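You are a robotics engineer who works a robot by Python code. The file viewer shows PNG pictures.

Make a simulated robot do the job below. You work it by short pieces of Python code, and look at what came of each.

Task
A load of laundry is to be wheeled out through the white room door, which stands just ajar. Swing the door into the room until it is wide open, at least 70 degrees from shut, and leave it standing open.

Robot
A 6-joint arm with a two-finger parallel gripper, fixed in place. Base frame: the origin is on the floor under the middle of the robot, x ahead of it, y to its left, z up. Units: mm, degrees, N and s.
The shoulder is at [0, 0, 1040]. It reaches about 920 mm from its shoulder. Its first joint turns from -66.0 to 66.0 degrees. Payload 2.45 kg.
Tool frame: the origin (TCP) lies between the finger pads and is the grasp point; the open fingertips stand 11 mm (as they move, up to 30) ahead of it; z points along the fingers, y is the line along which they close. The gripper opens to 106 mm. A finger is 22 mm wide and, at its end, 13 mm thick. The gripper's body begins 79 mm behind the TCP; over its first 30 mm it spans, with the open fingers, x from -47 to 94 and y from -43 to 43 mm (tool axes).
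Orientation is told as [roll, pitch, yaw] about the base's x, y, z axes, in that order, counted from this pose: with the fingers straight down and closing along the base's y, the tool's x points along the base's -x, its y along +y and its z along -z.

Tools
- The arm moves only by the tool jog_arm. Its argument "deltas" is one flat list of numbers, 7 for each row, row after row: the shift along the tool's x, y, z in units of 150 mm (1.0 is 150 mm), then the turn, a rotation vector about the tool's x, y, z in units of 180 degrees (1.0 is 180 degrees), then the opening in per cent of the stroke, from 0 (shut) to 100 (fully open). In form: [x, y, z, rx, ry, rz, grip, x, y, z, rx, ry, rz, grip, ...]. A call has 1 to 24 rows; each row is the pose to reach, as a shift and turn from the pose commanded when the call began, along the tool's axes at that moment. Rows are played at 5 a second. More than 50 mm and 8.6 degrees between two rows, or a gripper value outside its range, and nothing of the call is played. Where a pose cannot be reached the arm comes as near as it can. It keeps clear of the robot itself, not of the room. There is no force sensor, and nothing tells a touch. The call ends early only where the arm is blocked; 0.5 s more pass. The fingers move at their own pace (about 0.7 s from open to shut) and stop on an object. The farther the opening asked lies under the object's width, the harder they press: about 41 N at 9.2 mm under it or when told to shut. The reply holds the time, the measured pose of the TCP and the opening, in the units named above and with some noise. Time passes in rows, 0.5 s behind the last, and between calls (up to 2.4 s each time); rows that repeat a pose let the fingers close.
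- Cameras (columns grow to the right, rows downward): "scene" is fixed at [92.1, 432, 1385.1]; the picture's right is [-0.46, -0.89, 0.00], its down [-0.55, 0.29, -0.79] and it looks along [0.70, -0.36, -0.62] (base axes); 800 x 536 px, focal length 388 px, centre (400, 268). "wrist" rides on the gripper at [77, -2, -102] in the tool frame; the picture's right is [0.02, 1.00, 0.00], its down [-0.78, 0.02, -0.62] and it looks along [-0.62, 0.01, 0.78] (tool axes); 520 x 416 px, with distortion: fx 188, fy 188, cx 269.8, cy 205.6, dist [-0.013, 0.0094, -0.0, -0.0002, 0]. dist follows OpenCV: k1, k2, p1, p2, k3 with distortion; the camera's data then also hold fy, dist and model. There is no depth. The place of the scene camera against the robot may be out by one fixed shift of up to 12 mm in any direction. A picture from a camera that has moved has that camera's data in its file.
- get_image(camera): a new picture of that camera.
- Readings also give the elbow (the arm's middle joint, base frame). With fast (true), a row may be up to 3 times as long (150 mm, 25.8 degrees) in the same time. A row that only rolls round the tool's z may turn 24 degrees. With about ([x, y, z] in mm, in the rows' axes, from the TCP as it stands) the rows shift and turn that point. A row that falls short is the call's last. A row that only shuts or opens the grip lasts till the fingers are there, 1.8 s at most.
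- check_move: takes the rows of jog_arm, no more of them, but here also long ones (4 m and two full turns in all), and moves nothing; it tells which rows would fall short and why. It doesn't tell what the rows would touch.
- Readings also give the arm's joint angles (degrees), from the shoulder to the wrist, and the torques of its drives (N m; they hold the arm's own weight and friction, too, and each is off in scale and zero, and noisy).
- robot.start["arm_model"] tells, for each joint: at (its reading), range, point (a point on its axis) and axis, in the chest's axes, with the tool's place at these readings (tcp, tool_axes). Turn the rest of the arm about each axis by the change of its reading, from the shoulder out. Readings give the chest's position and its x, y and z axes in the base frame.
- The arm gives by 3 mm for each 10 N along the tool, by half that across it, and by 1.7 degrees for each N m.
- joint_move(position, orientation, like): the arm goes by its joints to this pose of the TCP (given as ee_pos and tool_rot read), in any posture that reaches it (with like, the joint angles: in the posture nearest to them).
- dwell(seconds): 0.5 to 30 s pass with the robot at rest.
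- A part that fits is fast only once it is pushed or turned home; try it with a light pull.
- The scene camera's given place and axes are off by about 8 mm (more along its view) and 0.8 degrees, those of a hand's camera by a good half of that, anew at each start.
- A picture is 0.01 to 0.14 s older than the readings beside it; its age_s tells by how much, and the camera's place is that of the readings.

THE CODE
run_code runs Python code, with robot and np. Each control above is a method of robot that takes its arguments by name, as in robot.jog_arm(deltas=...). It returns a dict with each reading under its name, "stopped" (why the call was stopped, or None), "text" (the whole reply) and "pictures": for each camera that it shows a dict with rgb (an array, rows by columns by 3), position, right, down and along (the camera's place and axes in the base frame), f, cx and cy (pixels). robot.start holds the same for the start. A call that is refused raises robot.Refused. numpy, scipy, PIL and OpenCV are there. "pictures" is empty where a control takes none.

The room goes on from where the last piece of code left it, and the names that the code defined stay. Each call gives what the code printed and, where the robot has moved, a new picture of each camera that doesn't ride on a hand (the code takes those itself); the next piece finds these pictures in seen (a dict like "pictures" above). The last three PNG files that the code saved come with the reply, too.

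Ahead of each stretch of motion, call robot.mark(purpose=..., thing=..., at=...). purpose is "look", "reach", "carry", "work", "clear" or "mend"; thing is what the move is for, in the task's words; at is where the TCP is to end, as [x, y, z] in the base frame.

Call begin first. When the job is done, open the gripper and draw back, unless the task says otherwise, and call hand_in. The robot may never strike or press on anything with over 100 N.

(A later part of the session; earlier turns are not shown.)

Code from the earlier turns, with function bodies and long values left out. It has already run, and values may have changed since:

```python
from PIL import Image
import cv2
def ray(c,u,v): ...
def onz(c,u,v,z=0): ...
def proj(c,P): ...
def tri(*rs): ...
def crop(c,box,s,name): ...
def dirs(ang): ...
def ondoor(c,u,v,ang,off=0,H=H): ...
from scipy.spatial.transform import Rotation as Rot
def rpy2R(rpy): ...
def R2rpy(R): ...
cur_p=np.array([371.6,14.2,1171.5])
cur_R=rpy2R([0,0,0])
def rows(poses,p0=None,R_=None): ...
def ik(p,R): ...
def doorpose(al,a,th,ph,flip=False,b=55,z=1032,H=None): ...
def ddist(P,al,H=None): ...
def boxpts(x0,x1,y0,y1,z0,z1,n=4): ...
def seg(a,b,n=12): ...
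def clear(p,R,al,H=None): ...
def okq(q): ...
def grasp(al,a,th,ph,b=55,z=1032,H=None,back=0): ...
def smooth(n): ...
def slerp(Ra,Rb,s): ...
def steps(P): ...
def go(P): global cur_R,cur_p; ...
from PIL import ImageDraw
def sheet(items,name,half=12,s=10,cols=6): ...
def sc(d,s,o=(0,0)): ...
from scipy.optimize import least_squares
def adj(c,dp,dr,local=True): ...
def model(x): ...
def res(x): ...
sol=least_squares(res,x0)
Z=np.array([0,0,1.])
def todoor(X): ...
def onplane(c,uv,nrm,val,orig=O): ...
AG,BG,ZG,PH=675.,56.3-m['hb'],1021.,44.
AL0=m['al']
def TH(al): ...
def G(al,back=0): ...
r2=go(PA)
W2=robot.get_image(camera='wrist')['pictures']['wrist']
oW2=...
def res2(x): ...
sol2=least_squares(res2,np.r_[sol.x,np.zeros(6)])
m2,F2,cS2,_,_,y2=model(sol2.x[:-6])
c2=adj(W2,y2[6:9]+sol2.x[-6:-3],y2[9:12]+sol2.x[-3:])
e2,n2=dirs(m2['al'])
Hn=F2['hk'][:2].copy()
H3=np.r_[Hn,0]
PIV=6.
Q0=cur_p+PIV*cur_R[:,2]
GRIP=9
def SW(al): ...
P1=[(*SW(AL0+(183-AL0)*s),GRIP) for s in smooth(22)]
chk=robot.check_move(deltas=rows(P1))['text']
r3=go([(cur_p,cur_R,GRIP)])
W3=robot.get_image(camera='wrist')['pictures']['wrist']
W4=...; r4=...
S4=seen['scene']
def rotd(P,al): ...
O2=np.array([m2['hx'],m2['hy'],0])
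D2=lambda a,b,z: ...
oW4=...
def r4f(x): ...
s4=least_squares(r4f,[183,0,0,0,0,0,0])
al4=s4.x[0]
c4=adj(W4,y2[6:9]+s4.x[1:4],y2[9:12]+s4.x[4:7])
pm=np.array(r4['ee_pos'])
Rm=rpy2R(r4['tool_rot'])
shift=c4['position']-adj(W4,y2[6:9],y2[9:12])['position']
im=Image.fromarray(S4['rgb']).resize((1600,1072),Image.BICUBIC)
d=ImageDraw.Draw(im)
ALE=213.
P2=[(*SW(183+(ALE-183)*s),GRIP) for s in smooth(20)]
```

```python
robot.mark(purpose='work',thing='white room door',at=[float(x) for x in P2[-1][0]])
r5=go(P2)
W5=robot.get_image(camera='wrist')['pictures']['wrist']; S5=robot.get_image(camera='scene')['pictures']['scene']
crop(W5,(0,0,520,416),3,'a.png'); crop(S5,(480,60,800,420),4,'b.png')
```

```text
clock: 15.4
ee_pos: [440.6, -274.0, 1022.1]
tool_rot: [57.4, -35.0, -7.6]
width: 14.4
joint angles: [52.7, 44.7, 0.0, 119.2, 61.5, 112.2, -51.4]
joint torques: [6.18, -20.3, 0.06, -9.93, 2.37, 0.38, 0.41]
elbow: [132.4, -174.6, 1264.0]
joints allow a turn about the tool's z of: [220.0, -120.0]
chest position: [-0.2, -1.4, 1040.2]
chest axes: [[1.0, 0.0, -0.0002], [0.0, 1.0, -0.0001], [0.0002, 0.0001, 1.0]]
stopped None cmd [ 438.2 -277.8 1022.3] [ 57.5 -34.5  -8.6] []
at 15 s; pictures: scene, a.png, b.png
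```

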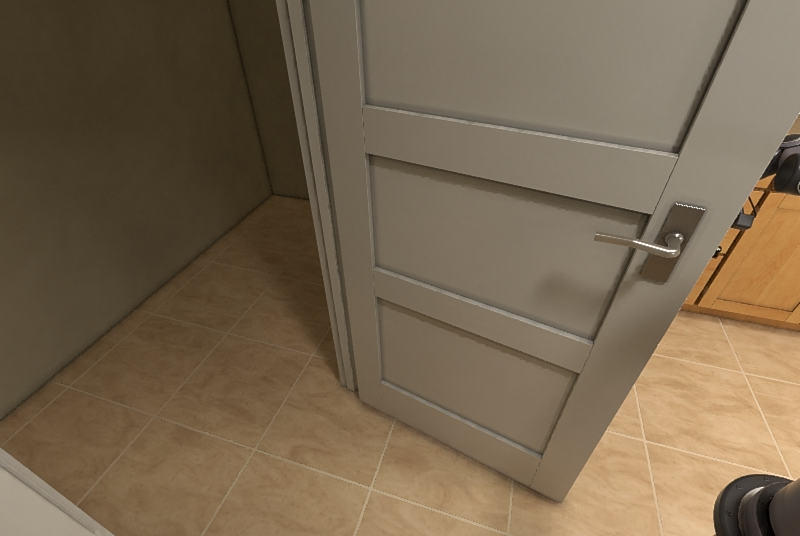

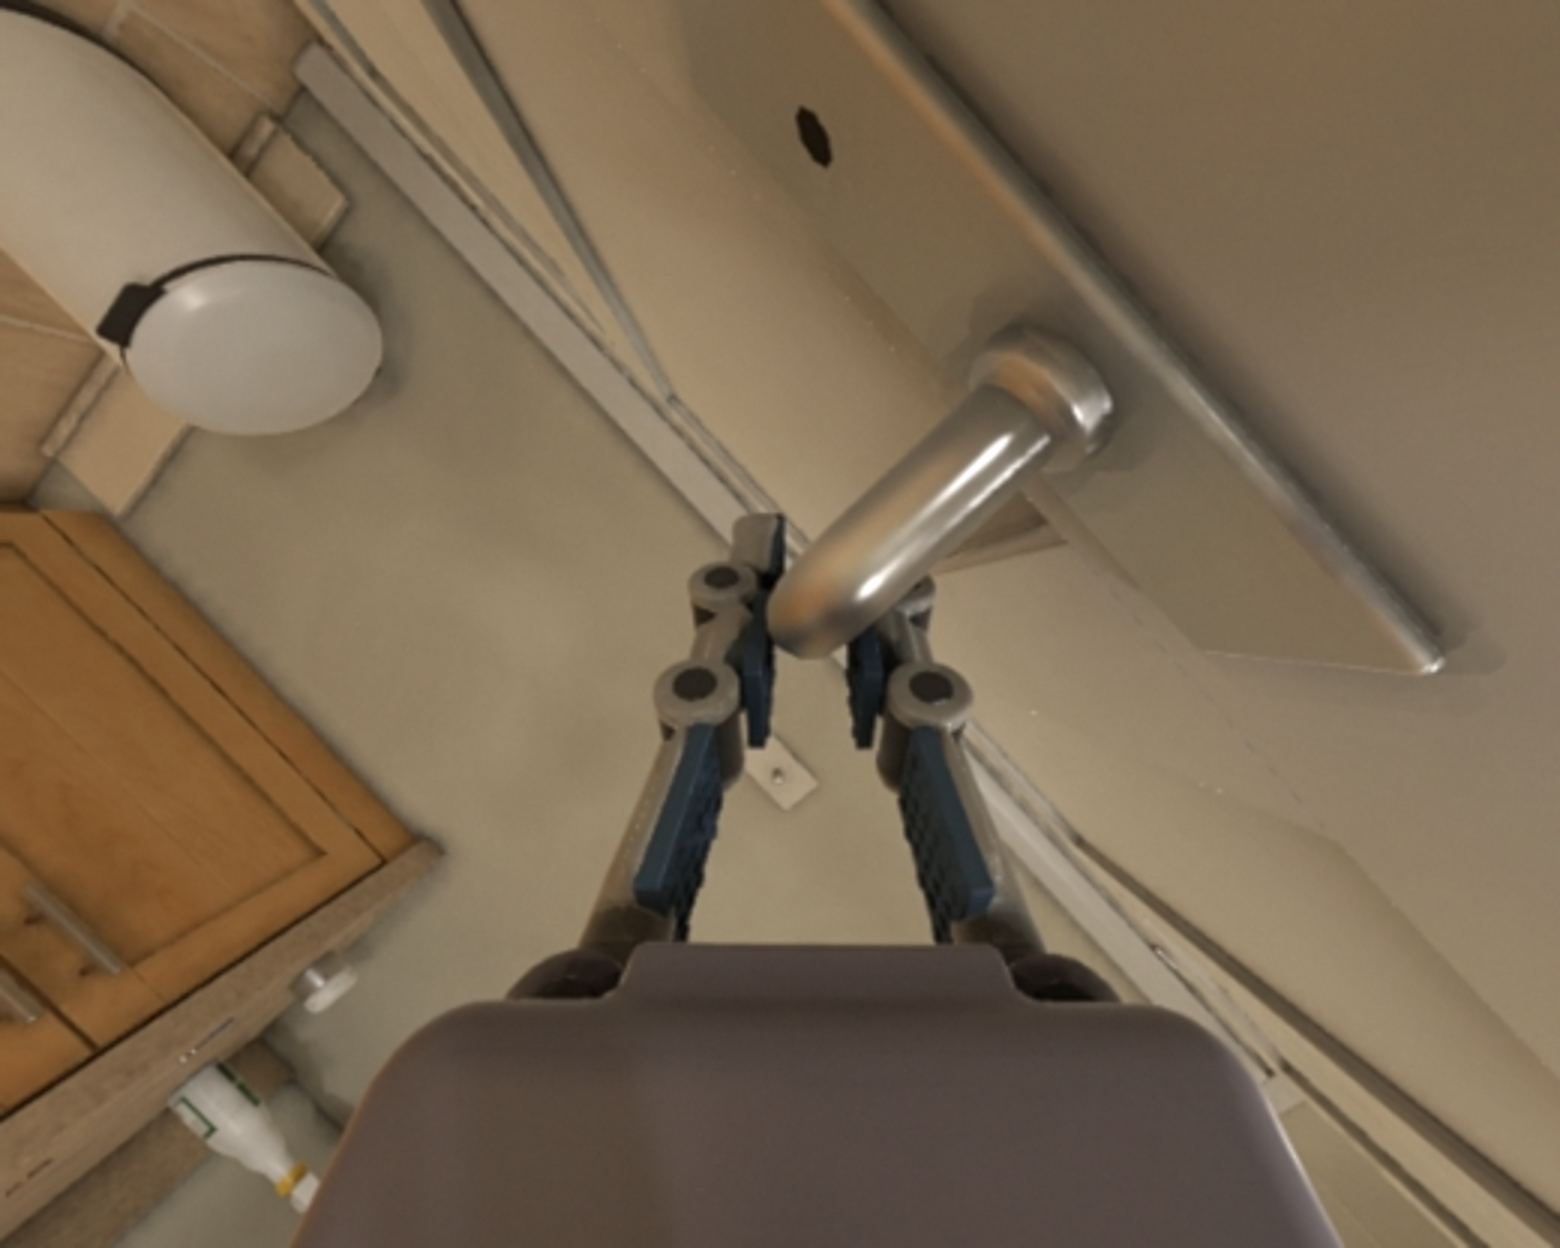

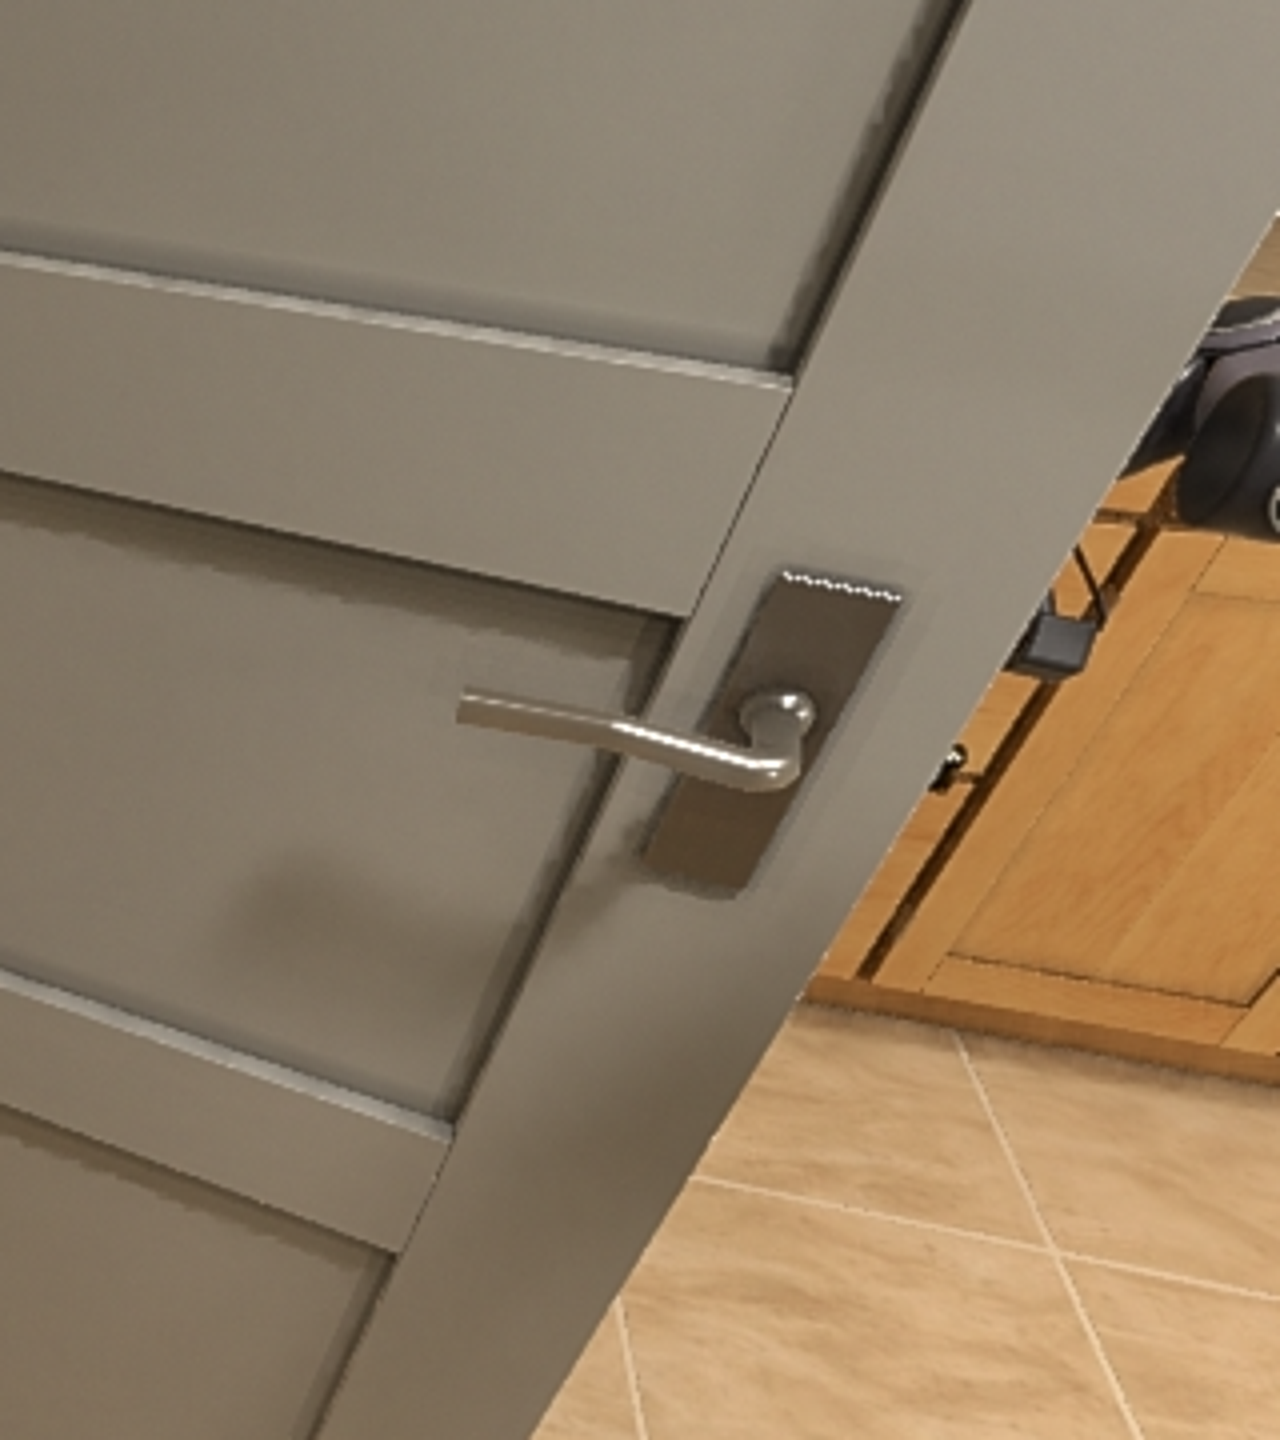

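```python
def door_angle(S):
    g=cv2.GaussianBlur(S['rgb'].astype(float).mean(2),(0,0),0.8)
    A=onz(cS2,360.5,401,9); B=onz(cS2,561,502.5,9); v=B-A
    return A,B,np.degrees(np.arctan2(v[1],v[0]))%360
print('lower edge',door_angle(S5))
A=onz(cS2,364,106.5,1149.8); B=onz(cS2,678,157,1149.8); print('mid rail',A,B,np.degrees(np.arctan2(*(B-A)[1::-1]))%360, 'shut',m2['ta'])
eE,nE=dirs(ALE); upE=np.cos(np.radians(PH))*Z+np.sin(np.radians(PH))*nE
QE=cur_p+PIV*cur_R[:,2]
def RET(s):
    R=doorpose(ALE,0,TH(ALE)-12*s*s,PH-8*s*s)[1]
    return QE+150*s*upE+(20*s+70*s*s)*eE-PIV*R[:,2],R
PR=[(*RET(s),38+(70-38)*np.clip((s-.4)/.6,0,1)) for s in smooth(10)]
rod=np.array([rotd(D2(a,56.5,1020),ALE) for a in np.arange(607,718,5)]+[rotd(D2(718,b,1020),ALE) for b in np.arange(5,56,5)])
for p,R,g in [(cur_p,cur_R,38)]+PR:
    k,c=clear(p,R,ALE); hw=g*1.06/2
    fing=np.vstack([boxpts(-12,12,s*hw,s*(hw+14),0,30,5) for s in(1,-1)]+[boxpts(-14,14,s*hw,s*(hw+22),-79,3,9) for s in(1,-1)])@R.T+p
    print(p,k['q'],{x:round(v) for x,v in c.items()},'finger-door',round(ddist(fing,ALE).min()+6),'finger-lever',round(np.linalg.norm(fing[:,None]-rod[None],axis=2).min()-8))
print(steps(PR),robot.check_move(deltas=rows(PR))['text'])
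```

```text
lower edge (array([953.6, 173.7,   9. ]), array([ 310.3, -254.7,    9. ]), np.float64(213.65770107407863))
mid rail [ 865.4  113.9 1149.8] [ 395.1 -195.8 1149.8] 213.3573789720898 shut 135.03790986151154
[ 438.2 -277.8 1022.3] [ 53.2  44.4 119.2  61.5 112.  -50.7] {'body': 29, 'cam': 41, 'wrist': 117, 'br': 46, 'fore': 36} finger-door 14 finger-lever 12
[ 439.1 -280.2 1024.9] [ 53.2  44.6 118.5  61.5 112.  -50.7] {'body': 31, 'cam': 43, 'wrist': 119, 'br': 48, 'fore': 37} finger-door 16 finger-lever 12
[ 441.5 -287.5 1032.6] [ 53.5  45.1 116.2  61.3 112.2 -51. ] {'body': 39, 'cam': 50, 'wrist': 127, 'br': 53, 'fore': 38} finger-door 24 finger-lever 12
[ 444.  -299.6 1044.6] [ 53.9  46.1 112.4  60.8 112.7 -51.6] {'body': 51, 'cam': 63, 'wrist': 139, 'br': 63, 'fore': 41} finger-door 35 finger-lever 13
[ 445.1 -316.2 1059.7] [ 54.5  47.8 107.2  59.6 113.5 -52.8] {'body': 66, 'cam': 80, 'wrist': 156, 'br': 76, 'fore': 46} finger-door 49 finger-lever 25
[ 443.7 -336.4 1076.5] [ 55.3  50.3 100.5  57.6 114.6 -54.8] {'body': 84, 'cam': 102, 'wrist': 175, 'br': 93, 'fore': 52} finger-door 63 finger-lever 46
[ 439.6 -358.3 1093.4] [ 56.2  54.1  92.4  54.8 115.8 -57.5] {'body': 105, 'cam': 127, 'wrist': 195, 'br': 111, 'fore': 59} finger-door 76 finger-lever 67
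[ 433.5 -379.6 1108.6] [ 57.1  60.1  82.3  51.5 116.8 -60.6] {'body': 125, 'cam': 150, 'wrist': 213, 'br': 129, 'fore': 65} finger-door 87 finger-lever 87
Traceback (most recent call last):
  File "code17", line 17, in <module>
    print(p,k['q'],{x:round(v) for x,v in c.items()},'finger-door',round(ddist(fing,ALE).min()+6),'finger-lever',round(np.linalg.norm(fing[:,None]-rod[None],axis=2).min()-8))
            ~^^^^^
TypeError: 'NoneType' object is not subscriptable
at 15 s; pictures: none, as the robot has not moved
```

```python
def evalp(p,R,g):
    k,c=clear(p,R,ALE)
    if k is None: return None
    hw=g*1.06/2
    fing=np.vstack([boxpts(-12,12,s*hw,s*(hw+14),0,30,3) for s in(1,-1)]+[boxpts(-14,14,s*hw,s*(hw+22),-79,3,5) for s in(1,-1)])@R.T+p
    c['fdoor']=ddist(fing,ALE).min()+6; c['flever']=np.linalg.norm(fing[:,None]-rod[None],axis=2).min()-8
    return k,c
def RET(s,U,E,dth,dph,N):
    R=doorpose(ALE,0,TH(ALE)+dth*s*s,PH+dph*s*s)[1]
    return QE+U*s*upE+E*(0.5*s+0.5*s*s)*eE+N*s*s*nE-PIV*R[:,2],R
out=[]
for U in (90,110,130):
 for E in (60,90,120):
  for dth in (-20,-10,0,5):
   for dph in (-35,-20,-10,0):
    for N in (0,30):
     ok=True
     for s in (.3,.6,.8,1):
        r_=evalp(*RET(s,U,E,dth,dph,N),50)
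        if r_ is None or not okq(r_[0]['q']) or r_[0]['q'][2]-r_[0]['q'][1]<45: ok=False;break
     if ok: out.append((min(r_[1]['fdoor'],r_[1]['flever'],r_[1]['fore']+25),U,E,dth,dph,N,r_[0]['q']))
out.sort(key=lambda t:-t[0])
for o in out[:12]: print(o)
```

```text
(np.float64(105.7717142211428), 130, 90, 5, -35, 30, array([ 63. ,  46.2,  93.6,  56.9,  99.9, -85.7]))
(np.float64(100.08770442617907), 130, 60, 5, -35, 30, array([ 60.2,  45.6,  94.1,  57.1,  97.5, -84.2]))
(np.float64(99.24367572197285), 130, 120, -10, -35, 0, array([ 62.3,  40.1,  89.1,  41.8, 100.2, -87.9]))
(np.float64(96.85441345054954), 130, 90, 5, -20, 0, array([ 62.9,  46.7,  95. ,  58.5, 107.9, -72.7]))
(np.float64(90.65797946117915), 130, 60, 5, -20, 0, array([ 60.2,  46.1,  95.5,  58.9, 105.5, -71.2]))
(np.float64(88.67896997021077), 130, 90, -10, -35, 0, array([ 59.4,  39.6,  89.4,  42.1,  98.3, -85.7]))
(np.float64(88.2198260316084), 130, 90, 0, -35, 0, array([ 62.1,  39.2,  95.5,  51.9,  99.6, -86. ]))
(np.float64(88.11360170492293), 90, 120, -10, -35, 30, array([ 62.3,  40.8,  94.3,  41.8, 100.2, -87.9]))
(np.float64(87.66922548894348), 110, 90, -10, -35, 30, array([ 59.3,  43.5,  89.4,  42.1,  98.2, -85.7]))
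(np.float64(87.00448371909745), 110, 90, 0, -35, 30, array([ 62. ,  43.2,  95.5,  51.9,  99.4, -86. ]))
(np.float64(85.45260914546607), 110, 120, -10, -35, 0, array([ 62.4,  37. ,  94. ,  41.8, 100.3, -88. ]))
(np.float64(81.57989681061343), 130, 60, 5, -35, 0, array([ 60.3,  38.8,  99. ,  57.1,  97.7, -84.2]))
at 15 s; pictures: none, as the robot has not moved
```

```python
PR=[(*RET(s,130,75,3,-28,25),38+(70-38)*np.clip((s-.55)/.45,0,1)) for s in smooth(10)]
good=True
for p,R,g in PR:
    k,c=evalp(p,R,g); print(p,k['q'],{x:round(v) for x,v in c.items()}); good&=min(c.values())>8
chk=robot.check_move(deltas=rows(PR))['text']; print(steps(PR),chk)
if good and 'every row' in chk:
    robot.mark(purpose='clear',thing='door handle',at=[float(x) for x in PR[-1][0]])
    r6=go([(cur_p,cur_R,38)]+PR)
    W6=robot.get_image(camera='wrist')['pictures']['wrist']; S6=robot.get_image(camera='scene')['pictures']['scene']
    crop(W6,(0,0,520,416),2,'a.png')
```

```text
[ 438.6 -280.1 1024.6] [ 53.3  44.5 118.6  61.5 112.  -50.8] {'body': 31, 'cam': 43, 'wrist': 119, 'br': 48, 'fore': 37, 'fdoor': 16, 'flever': 12}
[ 439.7 -287.3 1031.2] [ 53.6  44.9 116.7  61.3 112.2 -51.2] {'body': 38, 'cam': 50, 'wrist': 126, 'br': 53, 'fore': 40, 'fdoor': 23, 'flever': 12}
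[ 441.1 -299.3 1041.6] [ 54.2  45.5 113.6  60.9 112.2 -52.3] {'body': 48, 'cam': 61, 'wrist': 137, 'br': 62, 'fore': 44, 'fdoor': 33, 'flever': 11}
[ 442.1 -315.8 1054.7] [ 55.1  46.1 109.7  60.1 111.8 -54.7] {'body': 61, 'cam': 77, 'wrist': 150, 'br': 74, 'fore': 51, 'fdoor': 48, 'flever': 19}
[ 442.4 -335.9 1069.3] [ 56.2  46.7 105.2  58.9 110.7 -58.6] {'body': 77, 'cam': 96, 'wrist': 163, 'br': 87, 'fore': 59, 'fdoor': 65, 'flever': 36}
[ 441.7 -357.9 1083.9] [ 57.5  47.3 100.6  57.6 108.9 -63.7] {'body': 95, 'cam': 117, 'wrist': 177, 'br': 101, 'fore': 68, 'fdoor': 80, 'flever': 56}
[ 440.4 -379.4 1097.1] [ 58.8  47.9  96.6  56.5 106.7 -69.2] {'body': 112, 'cam': 138, 'wrist': 189, 'br': 113, 'fore': 77, 'fdoor': 92, 'flever': 73}
[ 438.8 -397.6 1107.5] [ 60.   48.3  93.4  55.9 104.6 -74.3] {'body': 128, 'cam': 154, 'wrist': 198, 'br': 123, 'fore': 84, 'fdoor': 102, 'flever': 86}
[ 437.5 -409.8 1114.2] [ 60.8  48.7  91.5  55.7 103.  -77.8] {'body': 138, 'cam': 164, 'wrist': 204, 'br': 130, 'fore': 89, 'fdoor': 109, 'flever': 94}
[ 437.1 -414.1 1116.5] [ 61.1  48.8  90.9  55.6 102.5 -79.1] {'body': 141, 'cam': 168, 'wrist': 206, 'br': 132, 'fore': 91, 'fdoor': 111, 'flever': 97}
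[26.4  5.7] every row is in reach
clock: 18.7
ee_pos: [437.7, -415.6, 1116.6]
tool_rot: [26.1, -52.0, 12.1]
width: 74.4
joint angles: [61.0, 49.0, 0.0, 90.6, 55.5, 102.5, -79.5]
joint torques: [0.32, -21.37, 0.1, -9.27, 1.67, 0.22, -0.05]
elbow: [115.7, -206.2, 1245.3]
joints allow a turn about the tool's z of: [250.0, -90.0]
chest position: [-0.4, -1.5, 1040.2]
chest axes: [[1.0, 0.0, 0.0], [0.0, 1.0, 0.0], [0.0, 0.0, 1.0]]
stopped None cmd [ 437.1 -414.1 1116.5] [ 26.6 -51.9  11.5] []
at 19 s; pictures: scene, a.png
```

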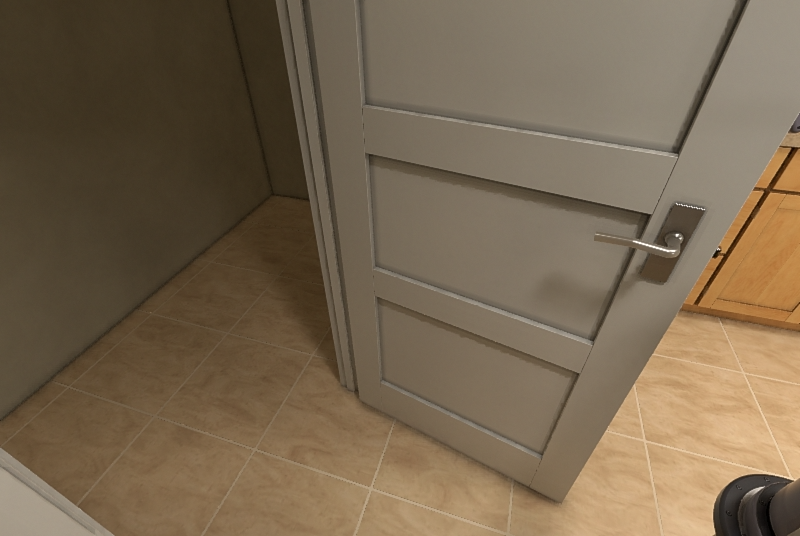

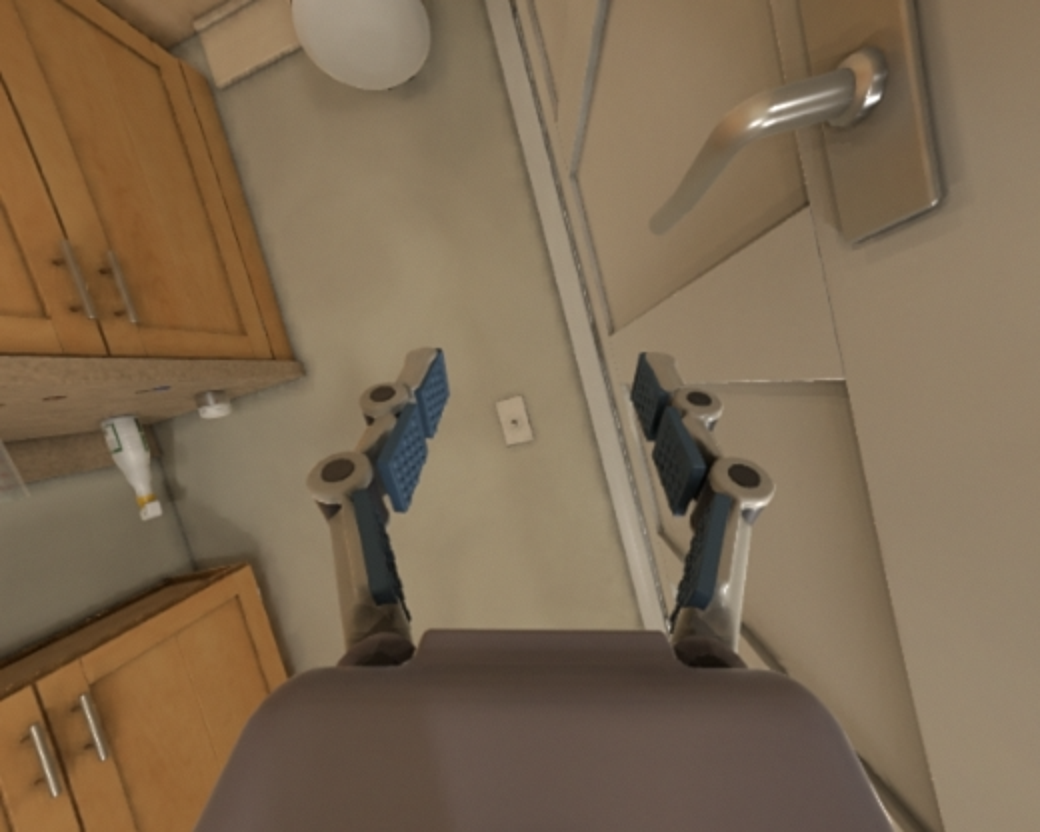

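```python
r7=robot.get_image(camera='scene'); S7=r7['pictures']['scene']
def shift(a,b,box=(590,180,720,300)):
    f=lambda S:cv2.cvtColor(S['rgb'],cv2.COLOR_RGB2GRAY)[box[1]:box[3],box[0]:box[2]].astype(np.float32)
    M=np.eye(2,3,dtype=np.float32); cv2.findTransformECC(f(a),f(b),M,cv2.MOTION_TRANSLATION); return [round(float(v),2) for v in M[:,2]]
print(r7['text'],shift(S5,S6),shift(S5,S7))
```

```text
taken [-0.11, -0.02] [-0.11, -0.02]
at 19 s; pictures: none, as the robot has not moved
```

Request:
hand_in()

```text
Handed in.
```

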